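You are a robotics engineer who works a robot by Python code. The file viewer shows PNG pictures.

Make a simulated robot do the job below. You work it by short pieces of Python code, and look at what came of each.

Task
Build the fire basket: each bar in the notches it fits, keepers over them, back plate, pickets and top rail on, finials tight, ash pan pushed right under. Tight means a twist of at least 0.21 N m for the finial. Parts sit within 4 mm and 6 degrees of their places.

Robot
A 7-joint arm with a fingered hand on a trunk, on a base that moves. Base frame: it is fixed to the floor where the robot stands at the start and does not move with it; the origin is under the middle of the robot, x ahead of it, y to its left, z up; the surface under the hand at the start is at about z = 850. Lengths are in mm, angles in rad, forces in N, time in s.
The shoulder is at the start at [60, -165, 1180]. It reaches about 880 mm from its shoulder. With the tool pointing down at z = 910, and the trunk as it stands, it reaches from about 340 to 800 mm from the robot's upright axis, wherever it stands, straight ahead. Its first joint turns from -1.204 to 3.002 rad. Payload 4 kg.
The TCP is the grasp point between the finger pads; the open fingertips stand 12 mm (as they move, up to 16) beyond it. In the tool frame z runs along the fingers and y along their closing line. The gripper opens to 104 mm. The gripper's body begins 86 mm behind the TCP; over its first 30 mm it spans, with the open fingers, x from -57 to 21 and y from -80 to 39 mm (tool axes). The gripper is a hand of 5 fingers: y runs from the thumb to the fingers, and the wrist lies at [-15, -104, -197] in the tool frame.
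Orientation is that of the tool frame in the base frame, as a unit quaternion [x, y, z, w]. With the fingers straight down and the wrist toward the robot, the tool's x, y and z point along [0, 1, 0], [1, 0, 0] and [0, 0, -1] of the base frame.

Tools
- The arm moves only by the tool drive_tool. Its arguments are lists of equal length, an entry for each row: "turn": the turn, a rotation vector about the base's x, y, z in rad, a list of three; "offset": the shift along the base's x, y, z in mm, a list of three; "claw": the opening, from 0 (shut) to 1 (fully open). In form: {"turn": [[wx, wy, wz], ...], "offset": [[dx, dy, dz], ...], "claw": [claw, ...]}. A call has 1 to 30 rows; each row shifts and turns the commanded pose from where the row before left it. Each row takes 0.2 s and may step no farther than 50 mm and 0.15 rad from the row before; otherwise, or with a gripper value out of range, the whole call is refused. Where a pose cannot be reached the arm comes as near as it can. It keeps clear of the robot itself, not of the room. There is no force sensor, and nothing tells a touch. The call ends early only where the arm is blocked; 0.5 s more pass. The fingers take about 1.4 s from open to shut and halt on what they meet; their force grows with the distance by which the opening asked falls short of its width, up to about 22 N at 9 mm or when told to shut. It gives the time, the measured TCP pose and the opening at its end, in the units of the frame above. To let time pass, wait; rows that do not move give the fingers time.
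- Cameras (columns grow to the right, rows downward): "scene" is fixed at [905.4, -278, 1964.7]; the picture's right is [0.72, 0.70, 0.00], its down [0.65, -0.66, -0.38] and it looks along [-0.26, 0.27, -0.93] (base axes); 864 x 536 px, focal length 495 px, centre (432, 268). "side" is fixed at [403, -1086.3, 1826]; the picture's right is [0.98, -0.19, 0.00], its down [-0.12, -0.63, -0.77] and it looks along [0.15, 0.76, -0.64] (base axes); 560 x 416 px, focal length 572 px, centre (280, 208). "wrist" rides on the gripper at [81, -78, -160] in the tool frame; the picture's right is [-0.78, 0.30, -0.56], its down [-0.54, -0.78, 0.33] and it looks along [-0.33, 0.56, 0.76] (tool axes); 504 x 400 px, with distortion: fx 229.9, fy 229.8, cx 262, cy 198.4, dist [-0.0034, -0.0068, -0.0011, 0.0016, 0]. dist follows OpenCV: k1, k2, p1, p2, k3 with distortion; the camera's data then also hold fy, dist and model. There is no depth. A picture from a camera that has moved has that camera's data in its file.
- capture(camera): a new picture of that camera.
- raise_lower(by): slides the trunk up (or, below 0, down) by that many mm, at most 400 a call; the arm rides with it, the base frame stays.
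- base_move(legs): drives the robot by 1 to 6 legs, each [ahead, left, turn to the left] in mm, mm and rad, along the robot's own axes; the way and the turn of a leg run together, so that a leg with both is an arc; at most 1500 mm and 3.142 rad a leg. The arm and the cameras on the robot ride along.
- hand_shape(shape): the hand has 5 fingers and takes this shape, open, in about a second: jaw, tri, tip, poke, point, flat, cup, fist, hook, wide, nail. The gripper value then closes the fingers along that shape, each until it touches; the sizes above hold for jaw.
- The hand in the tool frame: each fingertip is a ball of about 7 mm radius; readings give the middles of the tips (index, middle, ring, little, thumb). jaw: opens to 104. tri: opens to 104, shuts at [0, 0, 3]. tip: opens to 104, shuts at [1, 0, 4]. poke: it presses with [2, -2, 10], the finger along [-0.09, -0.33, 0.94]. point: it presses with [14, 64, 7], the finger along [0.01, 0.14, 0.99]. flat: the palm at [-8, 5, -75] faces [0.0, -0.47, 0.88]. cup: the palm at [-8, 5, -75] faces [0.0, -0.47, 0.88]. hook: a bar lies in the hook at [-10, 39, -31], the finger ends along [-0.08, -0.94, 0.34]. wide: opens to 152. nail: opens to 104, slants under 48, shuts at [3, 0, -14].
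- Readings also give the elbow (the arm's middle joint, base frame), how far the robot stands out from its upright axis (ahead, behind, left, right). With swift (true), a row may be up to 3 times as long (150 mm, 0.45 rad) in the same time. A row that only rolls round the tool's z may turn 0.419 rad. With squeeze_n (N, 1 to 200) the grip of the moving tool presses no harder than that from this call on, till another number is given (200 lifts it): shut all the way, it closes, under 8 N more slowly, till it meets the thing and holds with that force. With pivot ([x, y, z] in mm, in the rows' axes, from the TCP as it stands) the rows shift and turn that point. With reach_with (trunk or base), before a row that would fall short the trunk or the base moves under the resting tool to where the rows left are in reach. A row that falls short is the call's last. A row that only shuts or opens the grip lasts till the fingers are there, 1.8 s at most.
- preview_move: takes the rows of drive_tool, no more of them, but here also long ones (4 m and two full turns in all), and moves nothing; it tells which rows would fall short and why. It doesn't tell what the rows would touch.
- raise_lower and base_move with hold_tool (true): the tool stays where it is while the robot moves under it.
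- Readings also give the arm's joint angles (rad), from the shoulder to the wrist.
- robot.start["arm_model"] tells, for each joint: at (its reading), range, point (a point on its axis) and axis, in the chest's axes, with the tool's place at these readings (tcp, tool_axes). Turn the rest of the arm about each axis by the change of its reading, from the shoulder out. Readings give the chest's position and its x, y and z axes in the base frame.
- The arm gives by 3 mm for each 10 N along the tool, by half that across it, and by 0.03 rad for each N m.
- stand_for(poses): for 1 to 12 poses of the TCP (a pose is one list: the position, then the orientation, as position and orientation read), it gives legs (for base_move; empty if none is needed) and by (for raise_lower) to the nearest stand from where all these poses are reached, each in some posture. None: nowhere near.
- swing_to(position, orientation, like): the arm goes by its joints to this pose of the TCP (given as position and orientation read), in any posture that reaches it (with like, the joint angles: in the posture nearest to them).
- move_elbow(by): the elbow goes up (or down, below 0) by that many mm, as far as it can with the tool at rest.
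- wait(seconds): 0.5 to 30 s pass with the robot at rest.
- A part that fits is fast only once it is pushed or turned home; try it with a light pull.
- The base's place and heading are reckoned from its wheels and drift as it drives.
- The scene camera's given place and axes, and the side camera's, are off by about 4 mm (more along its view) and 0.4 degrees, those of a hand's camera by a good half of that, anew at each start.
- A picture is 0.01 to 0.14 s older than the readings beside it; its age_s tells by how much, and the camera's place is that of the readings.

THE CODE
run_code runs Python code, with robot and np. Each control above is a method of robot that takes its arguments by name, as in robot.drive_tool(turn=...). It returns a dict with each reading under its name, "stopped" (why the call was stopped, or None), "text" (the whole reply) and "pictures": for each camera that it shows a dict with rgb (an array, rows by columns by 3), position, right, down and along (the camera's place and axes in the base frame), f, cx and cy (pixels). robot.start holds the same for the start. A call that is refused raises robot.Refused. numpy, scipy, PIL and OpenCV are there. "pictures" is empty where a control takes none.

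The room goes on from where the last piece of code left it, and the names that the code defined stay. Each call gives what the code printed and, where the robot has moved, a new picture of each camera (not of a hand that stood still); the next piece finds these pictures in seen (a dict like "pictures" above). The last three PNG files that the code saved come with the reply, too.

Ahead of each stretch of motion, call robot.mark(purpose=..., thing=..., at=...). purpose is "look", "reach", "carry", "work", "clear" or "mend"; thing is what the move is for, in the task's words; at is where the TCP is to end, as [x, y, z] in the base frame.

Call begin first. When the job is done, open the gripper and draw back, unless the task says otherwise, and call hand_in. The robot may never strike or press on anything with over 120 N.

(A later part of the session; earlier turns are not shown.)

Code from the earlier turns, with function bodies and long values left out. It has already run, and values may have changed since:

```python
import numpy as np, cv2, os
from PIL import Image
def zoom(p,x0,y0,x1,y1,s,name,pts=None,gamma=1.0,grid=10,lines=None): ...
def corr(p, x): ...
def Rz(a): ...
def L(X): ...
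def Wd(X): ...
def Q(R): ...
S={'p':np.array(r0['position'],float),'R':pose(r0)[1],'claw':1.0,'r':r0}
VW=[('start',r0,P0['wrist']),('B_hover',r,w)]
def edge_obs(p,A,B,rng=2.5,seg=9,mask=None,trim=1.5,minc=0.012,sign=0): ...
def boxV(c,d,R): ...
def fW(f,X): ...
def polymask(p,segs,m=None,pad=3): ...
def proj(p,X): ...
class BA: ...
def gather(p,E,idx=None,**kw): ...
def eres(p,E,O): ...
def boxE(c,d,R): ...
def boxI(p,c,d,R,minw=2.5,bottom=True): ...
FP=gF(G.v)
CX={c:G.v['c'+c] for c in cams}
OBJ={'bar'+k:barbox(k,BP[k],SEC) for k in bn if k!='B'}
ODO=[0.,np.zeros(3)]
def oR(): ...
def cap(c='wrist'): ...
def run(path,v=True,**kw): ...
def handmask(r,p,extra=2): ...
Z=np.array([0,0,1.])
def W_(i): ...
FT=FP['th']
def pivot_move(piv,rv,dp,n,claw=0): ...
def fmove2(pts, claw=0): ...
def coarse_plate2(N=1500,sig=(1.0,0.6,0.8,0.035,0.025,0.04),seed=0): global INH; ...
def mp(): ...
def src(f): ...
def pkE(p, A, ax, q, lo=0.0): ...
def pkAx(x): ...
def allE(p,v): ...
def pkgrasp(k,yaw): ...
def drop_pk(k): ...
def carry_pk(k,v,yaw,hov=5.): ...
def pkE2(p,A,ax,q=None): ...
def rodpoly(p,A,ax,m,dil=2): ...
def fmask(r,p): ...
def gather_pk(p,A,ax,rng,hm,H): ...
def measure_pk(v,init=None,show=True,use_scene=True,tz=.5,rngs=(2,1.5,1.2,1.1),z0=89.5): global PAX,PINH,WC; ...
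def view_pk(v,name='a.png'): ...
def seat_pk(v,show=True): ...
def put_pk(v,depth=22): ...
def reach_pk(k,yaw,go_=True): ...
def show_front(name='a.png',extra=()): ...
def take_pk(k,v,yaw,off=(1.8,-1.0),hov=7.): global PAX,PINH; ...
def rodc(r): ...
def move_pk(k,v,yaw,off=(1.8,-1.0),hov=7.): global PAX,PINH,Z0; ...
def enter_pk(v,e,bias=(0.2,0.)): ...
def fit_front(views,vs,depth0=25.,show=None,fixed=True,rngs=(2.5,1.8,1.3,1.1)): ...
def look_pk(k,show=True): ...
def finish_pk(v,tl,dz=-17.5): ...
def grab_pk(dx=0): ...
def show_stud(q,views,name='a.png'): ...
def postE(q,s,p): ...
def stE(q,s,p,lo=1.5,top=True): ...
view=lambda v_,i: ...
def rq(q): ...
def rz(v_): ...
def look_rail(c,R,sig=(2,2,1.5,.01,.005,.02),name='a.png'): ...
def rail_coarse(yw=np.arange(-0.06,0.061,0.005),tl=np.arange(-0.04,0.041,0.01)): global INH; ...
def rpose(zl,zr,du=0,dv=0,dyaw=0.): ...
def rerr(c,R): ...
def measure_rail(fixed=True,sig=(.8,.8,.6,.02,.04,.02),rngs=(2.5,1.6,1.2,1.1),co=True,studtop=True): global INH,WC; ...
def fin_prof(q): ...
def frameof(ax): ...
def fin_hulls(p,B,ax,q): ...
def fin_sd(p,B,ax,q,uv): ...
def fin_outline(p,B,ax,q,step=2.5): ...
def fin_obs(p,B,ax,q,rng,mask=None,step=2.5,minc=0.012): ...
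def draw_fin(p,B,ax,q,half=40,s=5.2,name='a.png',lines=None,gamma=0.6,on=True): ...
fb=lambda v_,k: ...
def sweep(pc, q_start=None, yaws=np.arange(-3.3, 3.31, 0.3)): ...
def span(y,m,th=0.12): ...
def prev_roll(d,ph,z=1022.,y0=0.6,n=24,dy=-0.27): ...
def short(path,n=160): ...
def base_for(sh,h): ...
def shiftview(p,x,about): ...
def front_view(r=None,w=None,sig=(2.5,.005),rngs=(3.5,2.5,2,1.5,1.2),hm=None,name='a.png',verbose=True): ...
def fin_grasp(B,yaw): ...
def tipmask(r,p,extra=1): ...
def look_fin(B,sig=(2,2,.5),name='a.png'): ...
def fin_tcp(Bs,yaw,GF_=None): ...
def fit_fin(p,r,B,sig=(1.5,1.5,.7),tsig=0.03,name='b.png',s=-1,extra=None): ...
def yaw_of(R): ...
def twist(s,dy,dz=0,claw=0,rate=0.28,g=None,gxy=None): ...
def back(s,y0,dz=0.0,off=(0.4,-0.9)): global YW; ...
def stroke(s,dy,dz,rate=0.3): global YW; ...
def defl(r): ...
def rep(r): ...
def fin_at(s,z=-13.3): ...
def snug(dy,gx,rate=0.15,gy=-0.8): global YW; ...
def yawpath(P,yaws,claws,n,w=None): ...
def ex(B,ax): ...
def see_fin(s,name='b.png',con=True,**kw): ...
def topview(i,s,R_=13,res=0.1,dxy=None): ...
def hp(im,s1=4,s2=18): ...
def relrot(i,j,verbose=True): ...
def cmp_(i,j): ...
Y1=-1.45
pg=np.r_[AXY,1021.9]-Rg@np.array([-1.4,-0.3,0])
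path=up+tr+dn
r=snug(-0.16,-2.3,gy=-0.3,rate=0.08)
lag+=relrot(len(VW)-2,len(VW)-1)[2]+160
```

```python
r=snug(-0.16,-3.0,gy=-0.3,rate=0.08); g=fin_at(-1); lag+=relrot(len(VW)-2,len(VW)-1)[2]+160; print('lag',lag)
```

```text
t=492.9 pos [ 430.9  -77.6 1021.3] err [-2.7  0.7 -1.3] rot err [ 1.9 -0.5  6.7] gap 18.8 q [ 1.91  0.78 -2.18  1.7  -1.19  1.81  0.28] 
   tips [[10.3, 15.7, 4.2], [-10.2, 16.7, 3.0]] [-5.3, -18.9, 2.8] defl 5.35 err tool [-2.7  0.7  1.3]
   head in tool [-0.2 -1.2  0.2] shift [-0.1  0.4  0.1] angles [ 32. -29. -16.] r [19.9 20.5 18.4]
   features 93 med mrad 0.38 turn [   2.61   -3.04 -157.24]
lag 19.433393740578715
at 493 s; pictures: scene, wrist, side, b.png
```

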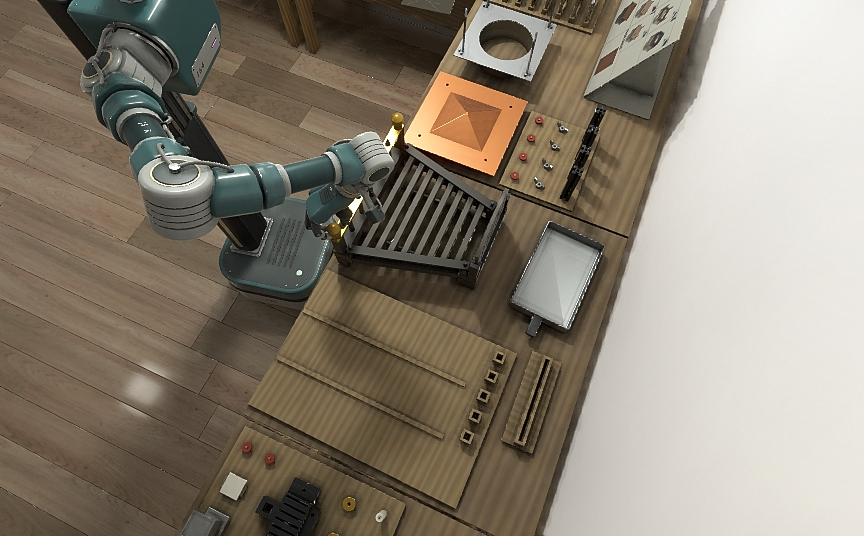

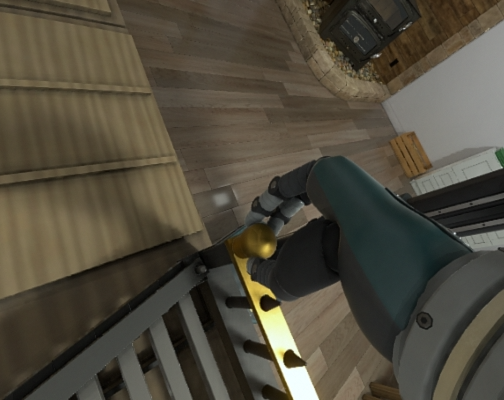

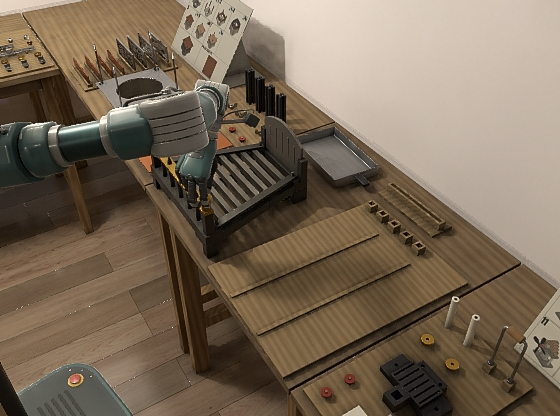

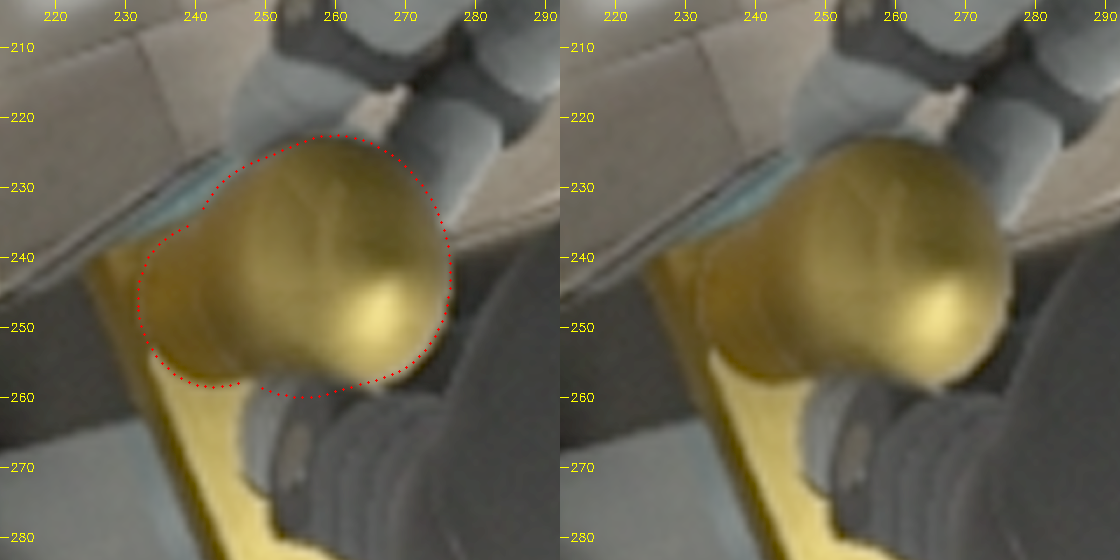

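```python
robot.mark(purpose='clear',thing='finial',at=[float(x) for x in oR().T@(S['p']+Z*30-ODO[1])])
r=run([(S['p'],S['R'],0.46)]); rep(r); g=fin_at(-1); cmp_(len(VW)-2,len(VW)-1)
```

```text
t=494.5 pos [ 432.   -79.  1020.6] err [-1.7 -0.7 -2. ] rot err [ 0.   0.  -7.9] gap 48.7 q [ 1.91  0.78 -2.18  1.7  -1.18  1.8   0.29] 
   tips [[9.1, 31.4, 4.1], [-8.6, 31.2, 2.4]] [-1.2, -32.8, 3.1] defl 1.45 err tool [-1.1  1.4  2. ]
   head in tool [-1.5 -1.7  0.1] shift [-0.5 -0.3  0.3] angles [ 18. -12.   1.] r [34.8 33.7 31.1]
188 189 dq mrad [ 0.  2.  0. -4.  5. -1.  7.] dp [ 1.1 -1.4 -0.7] chest [0.3 0.  0.4] [ 0.5  0.2 -0.4] base [ 0.1   -0.1   -0.002]
   fk dp [ 0.5 -0.3  0.1] fk rot [  1.   -0.7 -13.2]
   features 132 med mrad 0.23 turn [  1.25   1.01 -12.83]
at 495 s; pictures: scene, wrist, side, b.png
```

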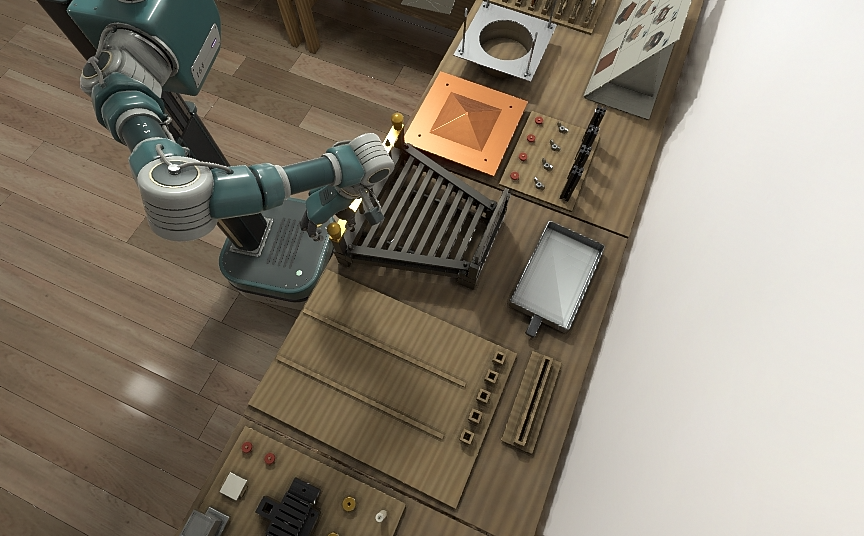

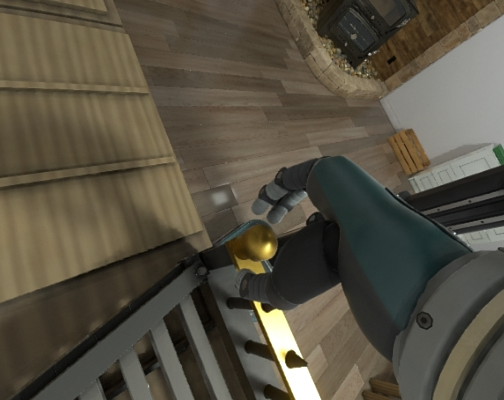

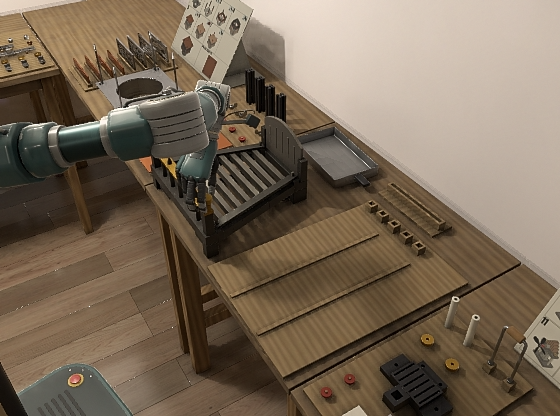

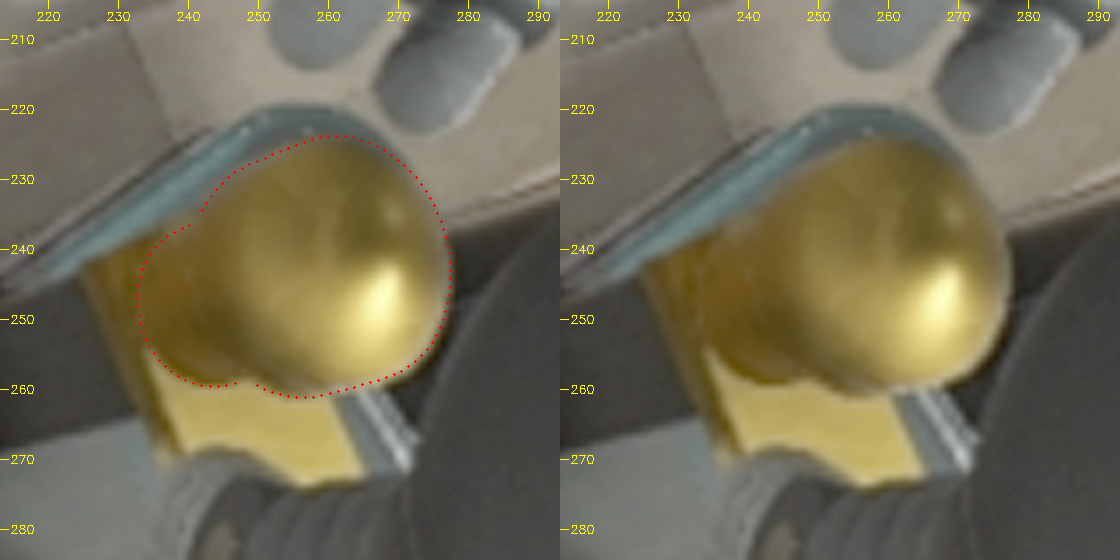

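```python
pc=Wd([864,-43,870]); out=[]
for i,(nm,r_,w) in enumerate(VW):
    if not isinstance(w,dict) or 'dist' not in w: continue
    p=corr(w,CX['wrist']); C=np.array([Wd([a_,b_,881]) for a_,b_ in ((786,-156),(932,-163),(797,77),(941,71),(854,-213))])
    if ((C-p['position'])@p['along']).min()<50: continue
    uv=proj(p,C); ok=(uv[:,0]>0)&(uv[:,0]<504)&(uv[:,1]>0)&(uv[:,1]<400)
    try: hm=handmask(r_,p); ok=[o and not hm[int(v),int(u)] for o,(u,v) in zip(ok,uv)]
    except Exception as e: pass
    d=np.linalg.norm(pc-p['position'])
    if sum(ok)>=3 and d<560: out.append((round(d),i,nm,int(sum(ok)),np.round(L(p['position'])).tolist()))
for o in sorted(out): print(o)
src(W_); print(OBJ['pan']); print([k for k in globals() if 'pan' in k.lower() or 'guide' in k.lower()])
sc=cap('scene')[0]; zoom(corr(sc,CX['scene']),495,210,625,345,8,'a.png',gamma=0.7)
sd=cap('side')[0]; zoom(corr(sd,CX['side']),290,115,400,205,10,'b.png',gamma=0.7)
```

```text
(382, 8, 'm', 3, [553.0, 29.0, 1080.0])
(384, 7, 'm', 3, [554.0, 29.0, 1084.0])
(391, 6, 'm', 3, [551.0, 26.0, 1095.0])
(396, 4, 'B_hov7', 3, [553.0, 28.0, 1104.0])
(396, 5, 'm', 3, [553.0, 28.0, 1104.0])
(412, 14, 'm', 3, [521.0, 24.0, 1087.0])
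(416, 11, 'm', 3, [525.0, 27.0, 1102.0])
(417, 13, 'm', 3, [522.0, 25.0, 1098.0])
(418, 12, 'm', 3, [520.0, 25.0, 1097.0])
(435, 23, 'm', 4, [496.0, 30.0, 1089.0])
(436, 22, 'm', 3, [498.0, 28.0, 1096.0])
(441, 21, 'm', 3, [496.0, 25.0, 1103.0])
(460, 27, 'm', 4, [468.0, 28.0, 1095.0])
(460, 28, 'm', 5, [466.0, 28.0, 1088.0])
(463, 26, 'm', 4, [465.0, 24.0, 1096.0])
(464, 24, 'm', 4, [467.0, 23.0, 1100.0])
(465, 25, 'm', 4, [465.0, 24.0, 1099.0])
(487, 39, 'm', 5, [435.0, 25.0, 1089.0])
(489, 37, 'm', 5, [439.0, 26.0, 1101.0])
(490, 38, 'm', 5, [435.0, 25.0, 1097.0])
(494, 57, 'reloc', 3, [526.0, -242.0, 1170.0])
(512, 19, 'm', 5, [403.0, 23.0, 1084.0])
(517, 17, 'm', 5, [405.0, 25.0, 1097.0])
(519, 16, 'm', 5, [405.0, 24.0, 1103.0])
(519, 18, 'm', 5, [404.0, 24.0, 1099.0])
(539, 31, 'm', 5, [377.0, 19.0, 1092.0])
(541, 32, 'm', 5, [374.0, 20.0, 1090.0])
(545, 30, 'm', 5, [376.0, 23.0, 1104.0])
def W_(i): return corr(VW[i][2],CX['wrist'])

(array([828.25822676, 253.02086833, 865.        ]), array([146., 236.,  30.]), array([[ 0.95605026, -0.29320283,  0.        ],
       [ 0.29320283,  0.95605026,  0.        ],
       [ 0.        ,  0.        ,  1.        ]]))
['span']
at 495 s; pictures: a.png, b.png
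```

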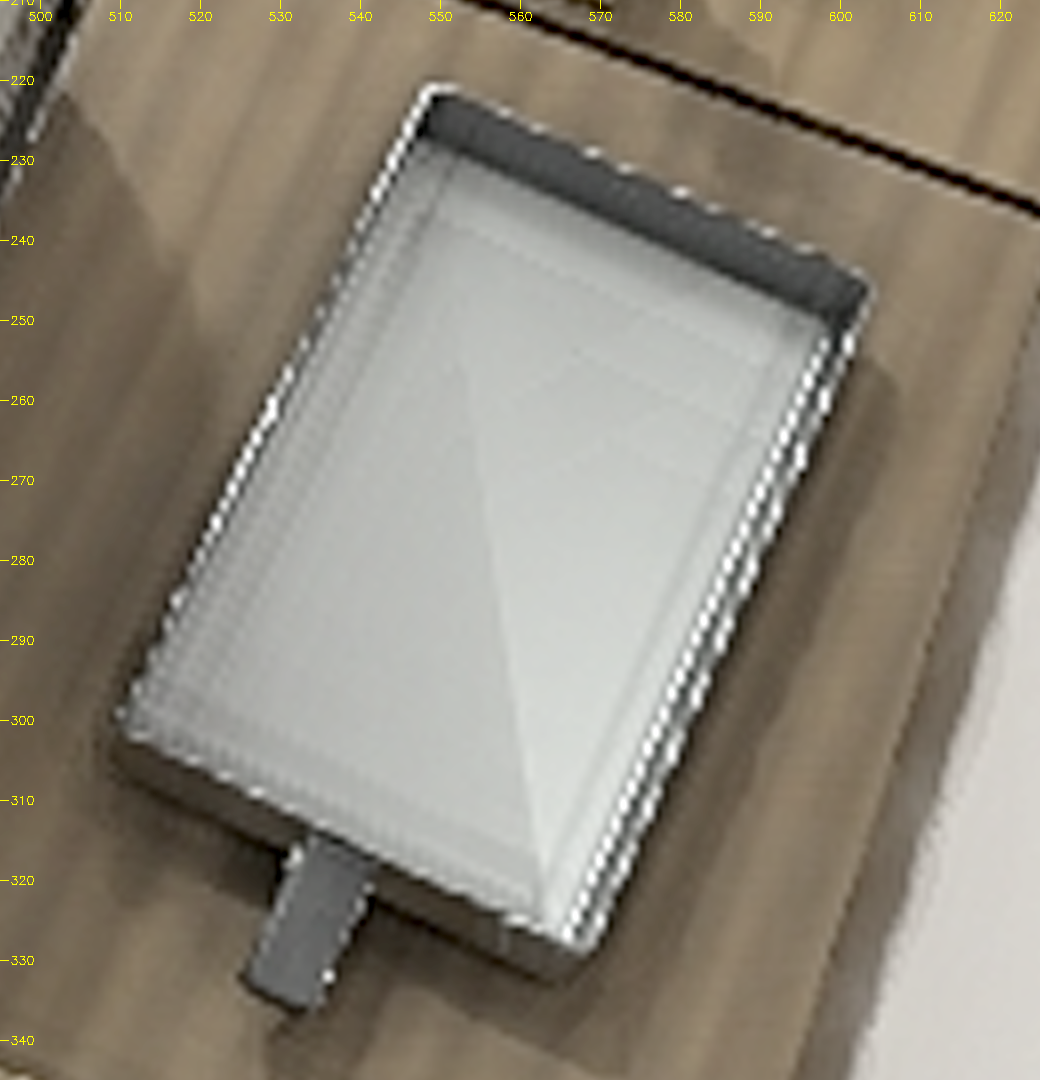

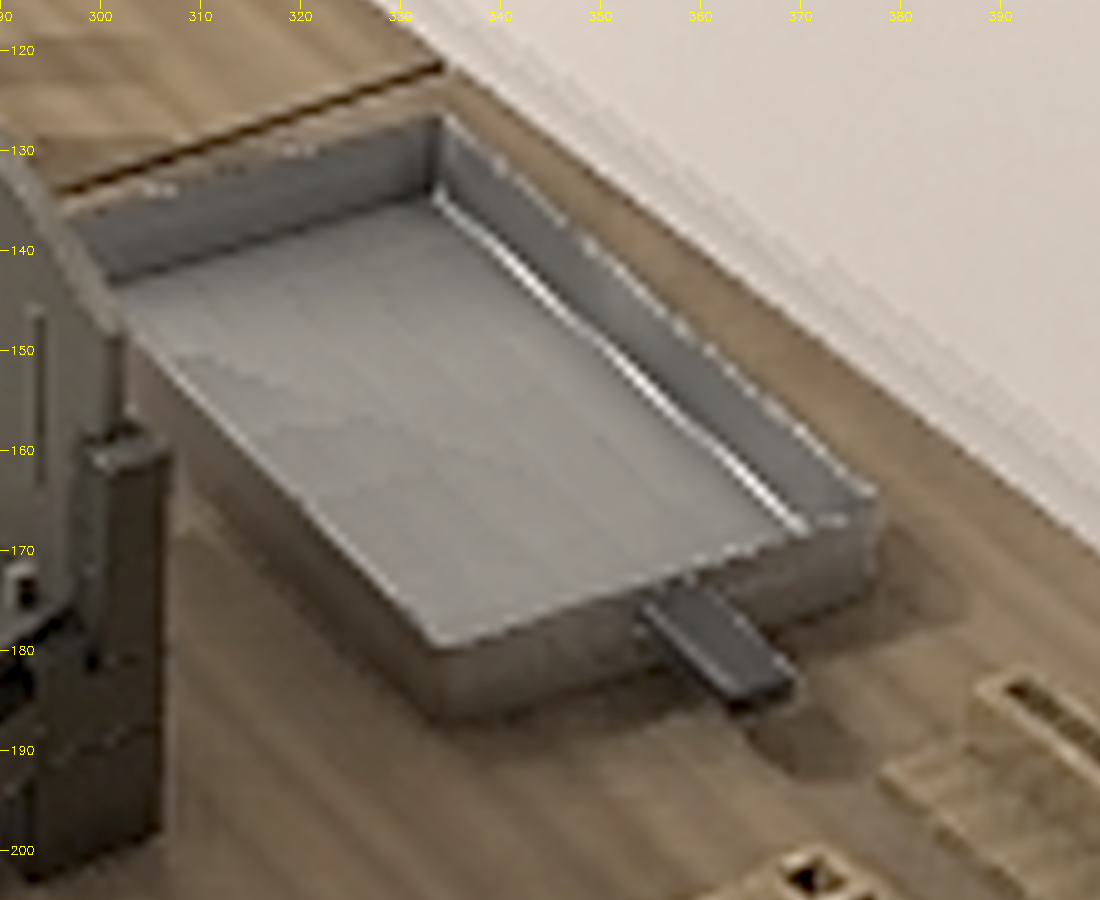

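```python
out=[]
for i,(nm,r_,w) in enumerate(VW):
    if not isinstance(w,dict) or 'dist' not in w: continue
    p=corr(w,CX['wrist']); g_=np.array([Wd([a_,b_,881]) for a_ in (790,830,865,900,935) for b_ in (-200,-160,-100,-40,20,75)])
    dd=(g_-p['position'])@p['along']; uv=proj(p,g_); ok=(dd>50)&(uv[:,0]>0)&(uv[:,0]<503)&(uv[:,1]>0)&(uv[:,1]<399)
    try: hm=handmask(r_,p); ok=[o and not hm[int(v),int(u)] for o,(u,v) in zip(ok,uv)]
    except Exception as e: pass
    d=np.linalg.norm(pc-p['position'])
    if sum(ok)>=10 and i>50 and d<520: out.append((round(d),i,nm,int(sum(ok)),np.round(L(p['position'])).tolist()))
for o in sorted(out): print(o)
ims=[]
for i in (120,124,28,57): ims.append((255*(VW[i][2]['rgb']/255.)**0.7).astype(np.uint8))
Image.fromarray(np.vstack([np.hstack(ims[:2]),np.hstack(ims[2:])])).resize((1512,1200),Image.BICUBIC).save('a.png')
```

```text
(281, 124, 'pk', 10, [794.0, -176.0, 1107.0])
(430, 98, 'pl', 16, [588.0, 22.0, 1194.0])
(435, 99, 'plrel', 16, [587.0, 26.0, 1198.0])
(456, 97, 'pl', 16, [590.0, 26.0, 1228.0])
(463, 89, 'pl', 20, [593.0, 38.0, 1237.0])
(464, 76, 'pl', 21, [606.0, 44.0, 1246.0])
(464, 77, 'pl', 21, [606.0, 46.0, 1246.0])
(464, 78, 'pl', 21, [606.0, 46.0, 1246.0])
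(464, 79, 'pl', 21, [606.0, 46.0, 1246.0])
(465, 83, 'pl', 20, [596.0, 35.0, 1242.0])
(465, 84, 'pl', 20, [595.0, 38.0, 1240.0])
(466, 80, 'pl', 20, [603.0, 44.0, 1245.0])
(466, 82, 'pl', 20, [599.0, 41.0, 1243.0])
(466, 85, 'pl', 20, [593.0, 38.0, 1240.0])
(466, 91, 'pl', 20, [588.0, 39.0, 1237.0])
(466, 92, 'pl', 20, [588.0, 40.0, 1237.0])
(467, 86, 'pl', 20, [593.0, 32.0, 1242.0])
(467, 87, 'pl', 20, [593.0, 35.0, 1242.0])
(467, 88, 'pl', 20, [593.0, 35.0, 1242.0])
(467, 90, 'pl', 20, [592.0, 41.0, 1240.0])
(469, 81, 'pl', 20, [598.0, 40.0, 1247.0])
(469, 93, 'pl', 20, [588.0, 32.0, 1242.0])
(469, 94, 'pl', 20, [588.0, 32.0, 1242.0])
(470, 71, 'pl', 20, [601.0, 33.0, 1253.0])
(470, 72, 'pl', 20, [601.0, 33.0, 1253.0])
(470, 74, 'pl', 17, [591.0, 30.0, 1246.0])
(470, 75, 'pl', 17, [591.0, 30.0, 1246.0])
(471, 96, 'pl', 19, [588.0, 37.0, 1243.0])
(472, 95, 'pl', 18, [587.0, 35.0, 1244.0])
(474, 73, 'pl', 19, [589.0, 26.0, 1249.0])
(494, 57, 'reloc', 25, [526.0, -242.0, 1170.0])
at 495 s; pictures: a.png
```

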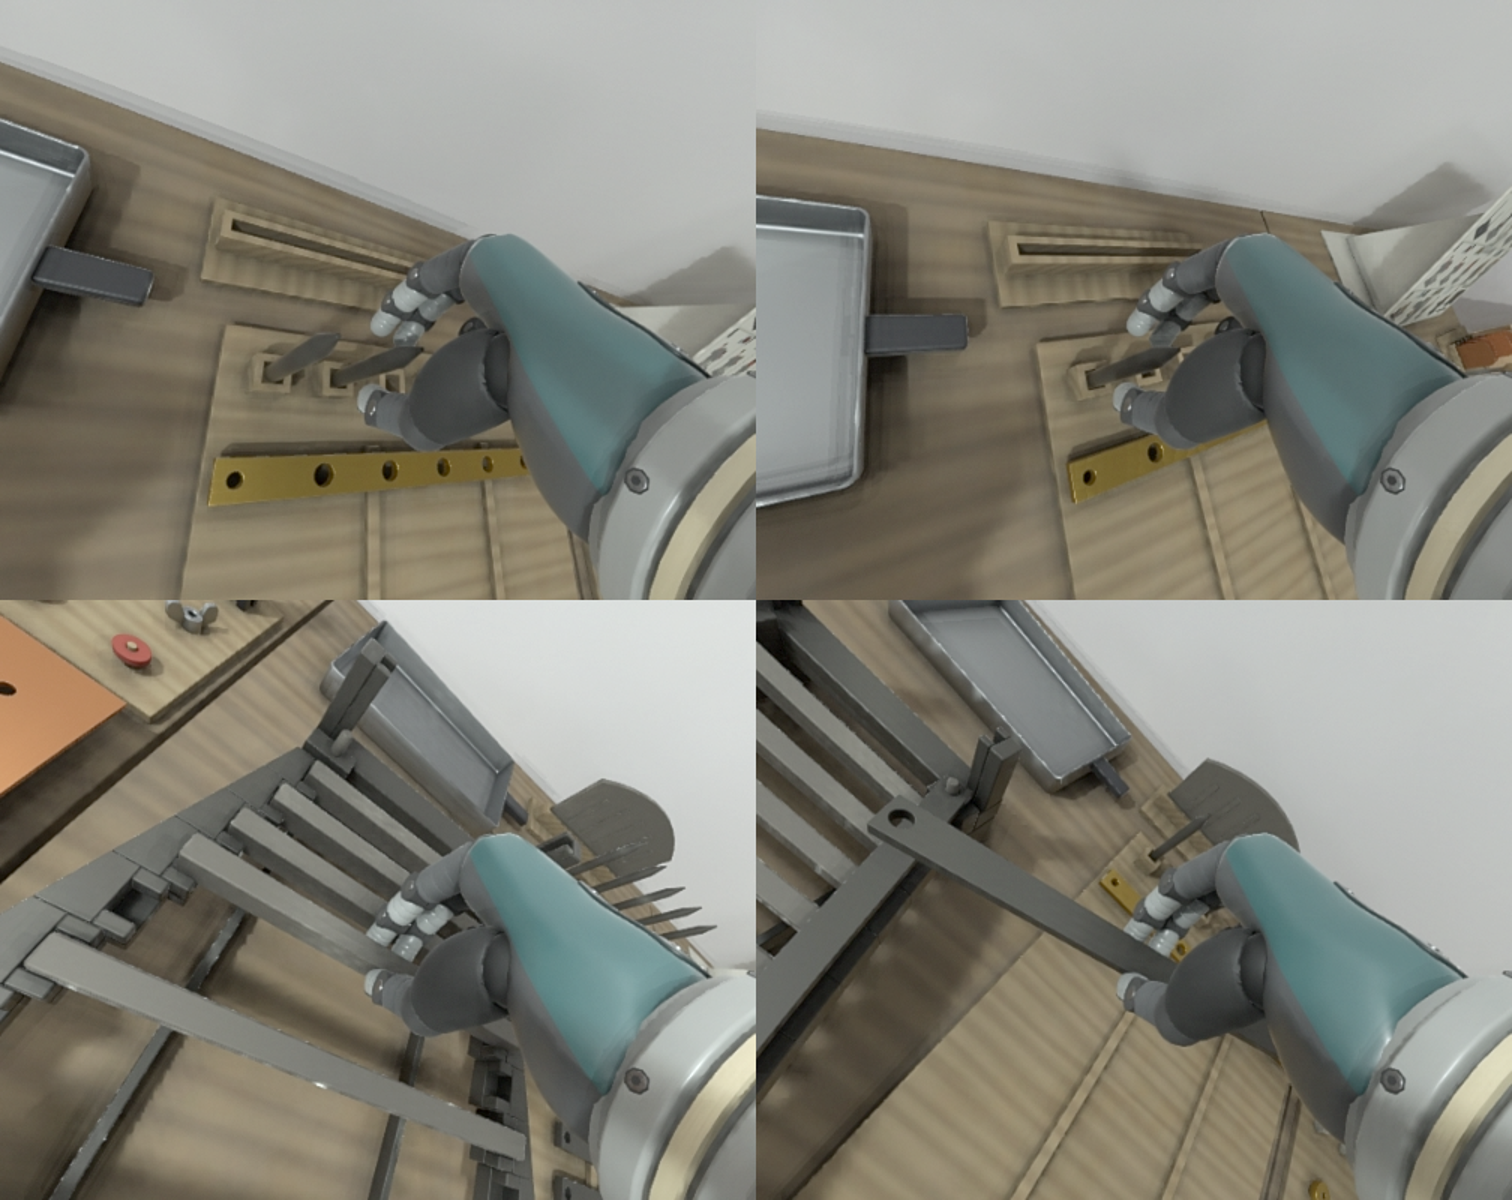

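```python
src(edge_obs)
# pan frame: s along the length (+ to the leading end), t across (left), z up
def panE(c,R,d):
    Lp,Wp,H,hl,hw,hz,ht=d; l,w=Lp/2,Wp/2; k=8; E=[]
    for z in (H,0.):
        E+=[[(-l+k,w,z),(l-k,w,z)],[(-l+k,-w,z),(l-k,-w,z)],[(l,-w+k,z),(l,w-k,z)],[(-l,-w+k,z),(-l,-hw/2-3,z)],[(-l,hw/2+3,z),(-l,w-k,z)]]
    E=np.array(E,float); Hb=boxE([-l-hl/2,0,hz-ht/2],[hl,hw,ht],np.eye(3))
    return np.r_[E,Hb]@R.T+c
PD=np.array([235,146,31,48,22,28,7.]); PC=Wd([864,-43,850.3]); PY=np.arctan2(*(Wd([797.5,77.4,0])-Wd([785.8,-156.2,0]))[[1,0]]); print(PY)
PV={'sc':corr(sc,CX['scene']),'sd':corr(sd,CX['side'])}
for i in (119,120,121,122,123,124,125,57,76,98): PV[i]=W_(i)
def show_pan(keys,c,R,d,name='a.png',sz=600):
    ims=[]
    for k in keys:
        p=PV[k]; E=panE(c,R,d); uv=proj(p,E.reshape(-1,3)); H_,W__=p['rgb'].shape[:2]; lo=np.maximum(uv.min(0)-10,0); hi=np.minimum(uv.max(0)+10,[W__,H_]); m=(hi-lo).max()
        zoom(p,lo[0],lo[1],lo[0]+m,lo[1]+m,sz/m*1.0001,name,gamma=0.7,grid=20,lines=list(E)); ims.append(np.array(Image.open(name))[:sz,:sz])
    n=(len(ims)+1)//2; ims+=[ims[0]*0]*(2*n-len(ims)); Image.fromarray(np.vstack([np.hstack(ims[:n]),np.hstack(ims[n:])])).save(name)
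show_pan(['sc','sd',120,124,57,98],PC,Rz(PY),PD)
```

```text
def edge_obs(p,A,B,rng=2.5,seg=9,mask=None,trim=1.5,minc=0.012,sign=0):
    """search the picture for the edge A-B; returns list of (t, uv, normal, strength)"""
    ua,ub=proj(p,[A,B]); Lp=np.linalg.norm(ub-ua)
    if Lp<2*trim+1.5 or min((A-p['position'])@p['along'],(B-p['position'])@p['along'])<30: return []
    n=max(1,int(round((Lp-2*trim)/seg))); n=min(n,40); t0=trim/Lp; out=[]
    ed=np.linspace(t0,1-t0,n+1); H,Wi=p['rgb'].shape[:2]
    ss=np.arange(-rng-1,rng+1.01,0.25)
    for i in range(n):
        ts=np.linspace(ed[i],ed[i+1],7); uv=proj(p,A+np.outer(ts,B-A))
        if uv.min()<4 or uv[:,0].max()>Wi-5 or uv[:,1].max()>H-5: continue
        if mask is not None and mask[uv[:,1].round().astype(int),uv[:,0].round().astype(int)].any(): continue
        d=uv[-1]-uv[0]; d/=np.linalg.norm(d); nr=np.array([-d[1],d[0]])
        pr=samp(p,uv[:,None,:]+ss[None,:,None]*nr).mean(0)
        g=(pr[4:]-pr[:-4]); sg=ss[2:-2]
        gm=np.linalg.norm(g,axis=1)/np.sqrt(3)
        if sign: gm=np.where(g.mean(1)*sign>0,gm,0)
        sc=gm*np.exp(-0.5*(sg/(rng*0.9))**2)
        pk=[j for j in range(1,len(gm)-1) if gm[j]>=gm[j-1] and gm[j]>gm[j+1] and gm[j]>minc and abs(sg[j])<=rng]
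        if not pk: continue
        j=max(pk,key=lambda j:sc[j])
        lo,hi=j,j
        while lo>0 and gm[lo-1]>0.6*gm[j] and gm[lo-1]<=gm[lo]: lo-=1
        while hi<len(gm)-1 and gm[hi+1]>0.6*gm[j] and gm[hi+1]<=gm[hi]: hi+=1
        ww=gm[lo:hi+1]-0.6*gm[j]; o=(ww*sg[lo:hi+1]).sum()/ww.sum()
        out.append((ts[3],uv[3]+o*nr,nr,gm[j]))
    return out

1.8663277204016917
at 495 s; pictures: a.png
```

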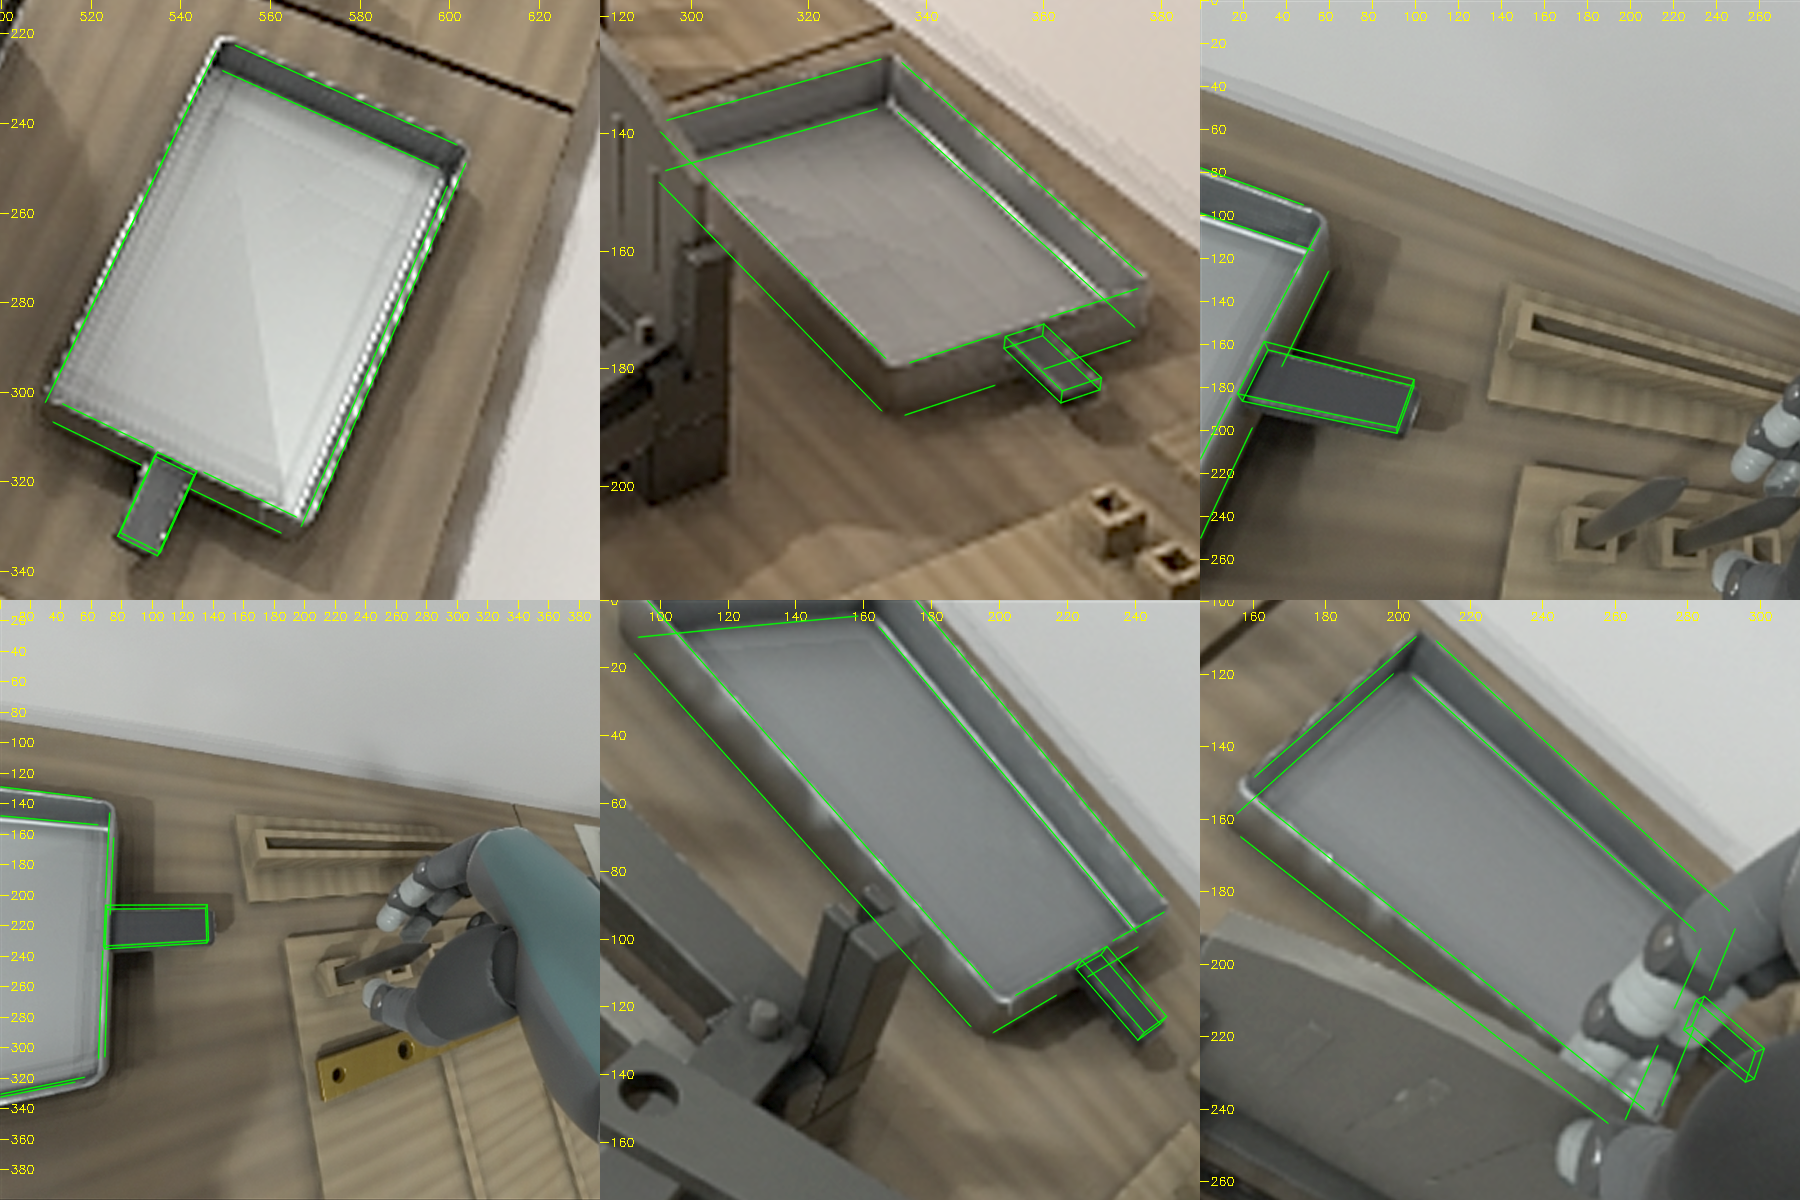

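```python
zoom(PV[124],0,110,150,350,5,'a.png',gamma=0.7,grid=10)
zoom(PV[120],0,70,120,290,5.45,'b.png',gamma=0.7,grid=10)
a_,b_=np.array(Image.open('a.png')),np.array(Image.open('b.png')); h=min(len(a_),len(b_)); Image.fromarray(np.hstack([a_[:h],b_[:h]])).save('a.png')
zoom(PV[57],80,0,270,140,7,'b.png',gamma=0.7,grid=10)
```

```text
at 495 s; pictures: a.png, b.png
```

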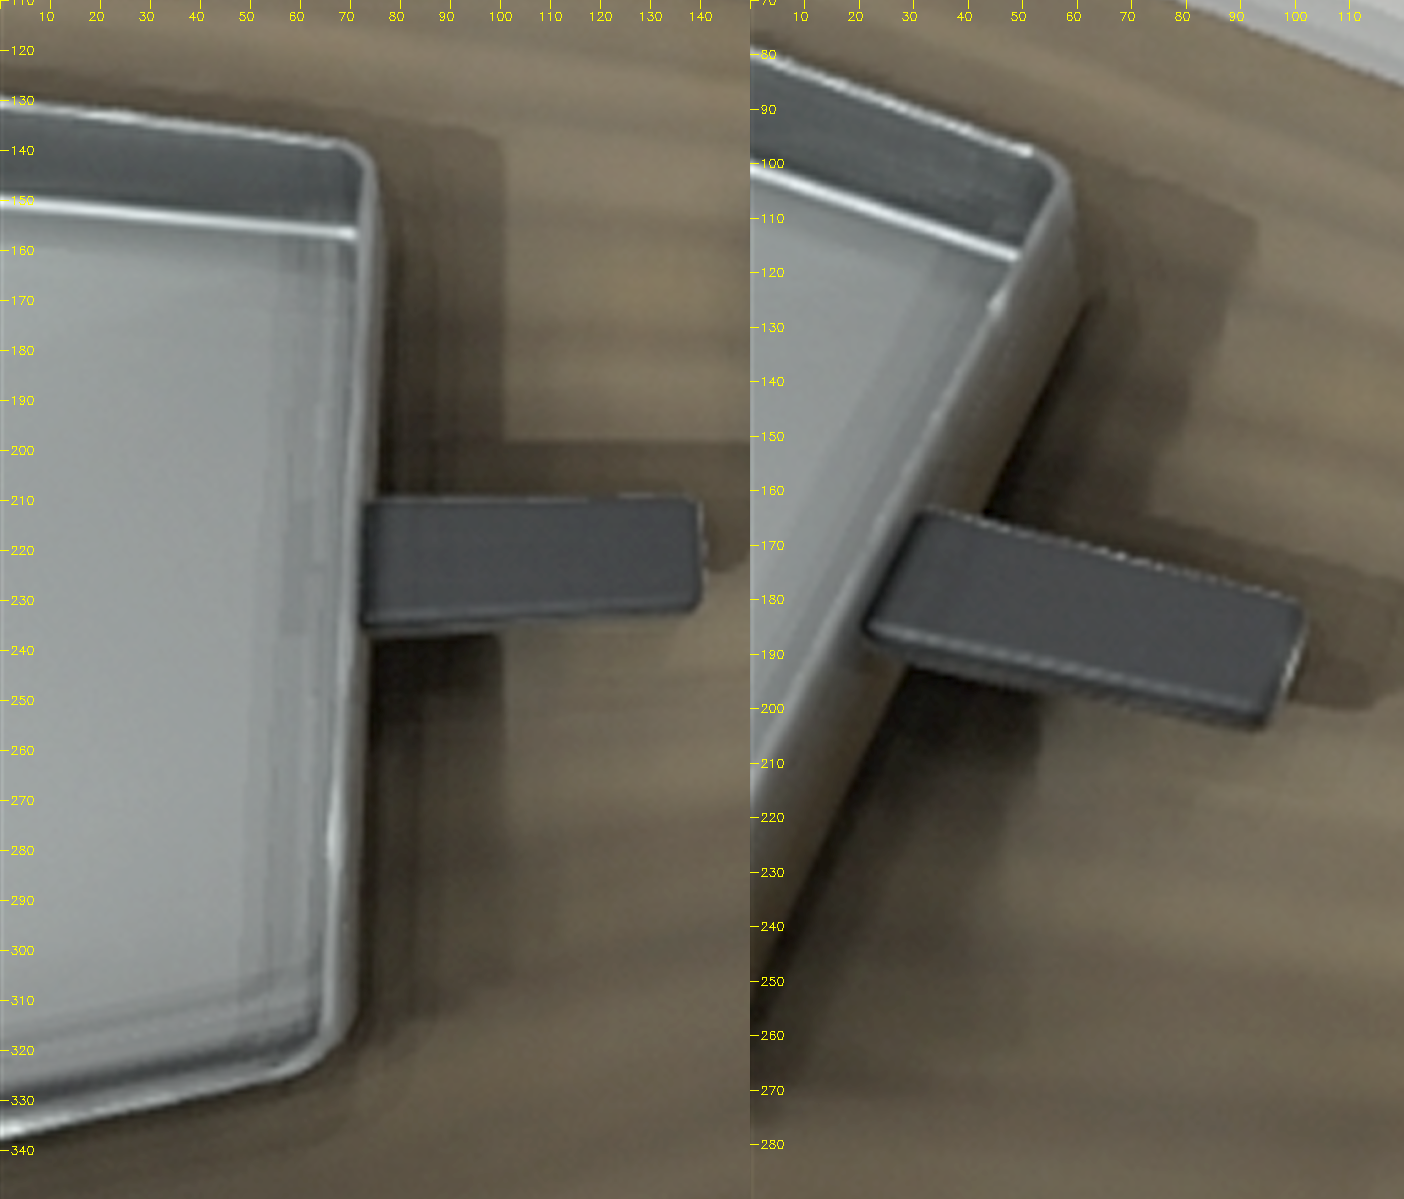

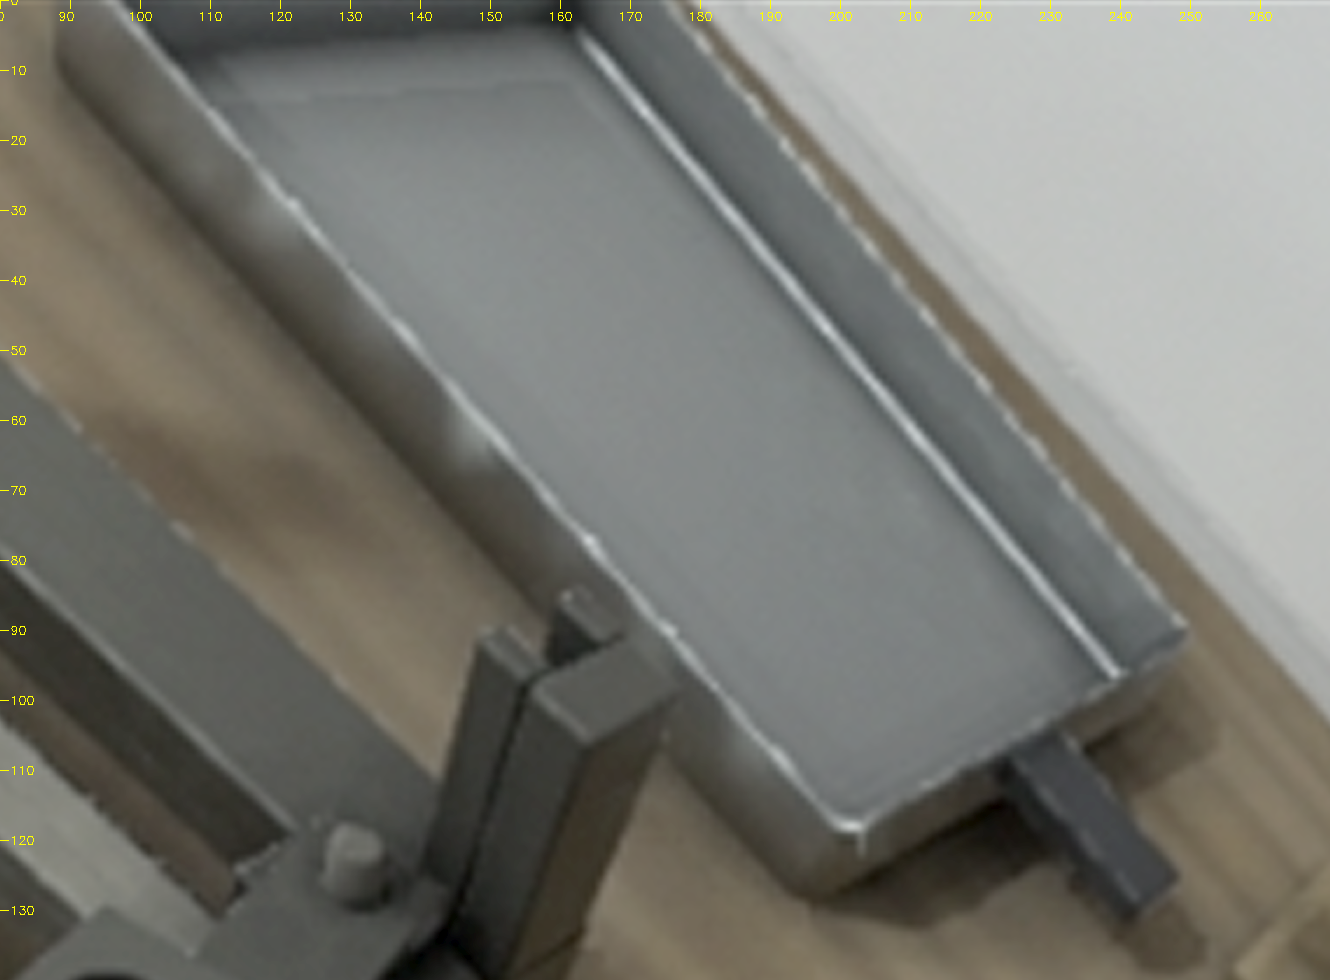

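```python
def panI(p,c,R,d):
    """silhouette edges only"""
    o=R.T@(p['position']-c); l,w=d[0]/2,d[1]/2; ix=[]
    for js,vis in (([0],o[1]>w),([1],o[1]<-w),([2],o[0]>l),([3,4],o[0]<-l)): ix+=[j+5 for j in js] if vis else js
    hc=c+R@[-l-d[3]/2,0,d[5]-d[6]/2]
    return ix+[10+j for j in boxI(p,hc,[d[3],d[4],d[6]],R) ]
MK={}
for k,p in PV.items():
    m=np.zeros(p['rgb'].shape[:2],bool)
    if isinstance(k,int): m=handmask(VW[k][1],p,4)
    for s in (1,-1): m=polymask(p,boxV(fW(FP,[303.7,s*94,915]),[24,24,132],Rz(FT)),m,2)
    if k!=57: m=polymask(p,boxV(fW(FP,[304,0,990]),[14,190,150+(50 if k==76 else 0)],Rz(FT)),m,3)
    MK[k]=m
b=BA(); b.add('c',np.r_[PC[:2],PY],[5,5,.03]); b.add('d',PD,[5,5,2,3,3,2,2]); b.add('z',np.array([850.3]),[0.5])
for k in PV: b.add('n%s'%k,np.zeros(6),[1.0]*3+[.002]*3 if isinstance(k,int) else [.3]*3+[.0004]*3)
po=lambda v:(np.r_[v['c'][:2],v['z']],Rz(v['c'][2]),v['d'])
vw=lambda v,k:corr(PV[k],v['n%s'%k])
for rng in (4,3,2,1.5):
    O={k:gather(vw(b.v,k),panE(*po(b.v)),panI(PV[k],*po(b.v)),rng=rng*(1 if isinstance(k,int) else 0.6),seg=12,mask=MK[k]) for k in PV}
    fun=lambda v:[eres(vw(v,k),panE(*po(v)),O[k])/0.45 for k in PV]
    b.solve(fun,nfev=8)
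print([(k,len(x),round(float(np.sqrt(np.mean(x**2))),1)) for k,x in zip(PV,fun(b.v)) if len(x)])
print(L(po(b.v)[0]),b.v['c'],b.v['d'].round(2),b.sd['d'].round(2),b.v['z'])
PV0=dict(PV); PV={k:vw(b.v,k) for k in PV}; PANF=po(b.v); show_pan(['sc','sd',120,124,57,98],*PANF); PV=PV0
```

```text
[('sc', 25, 0.6), ('sd', 11, 1.1), (120, 33, 0.7), (124, 25, 0.7), (57, 23, 1.0), (76, 13, 0.8), (98, 11, 0.3)]
[862.44368079 -42.53977825 850.27476613] [825.86650957 252.11751949   1.86264537] [236.01 148.28  31.22  51.55  21.19  27.61  10.39] [0.73 0.58 0.65 0.37 0.25 0.63 0.71] [850.27476613]
at 495 s; pictures: a.png
```

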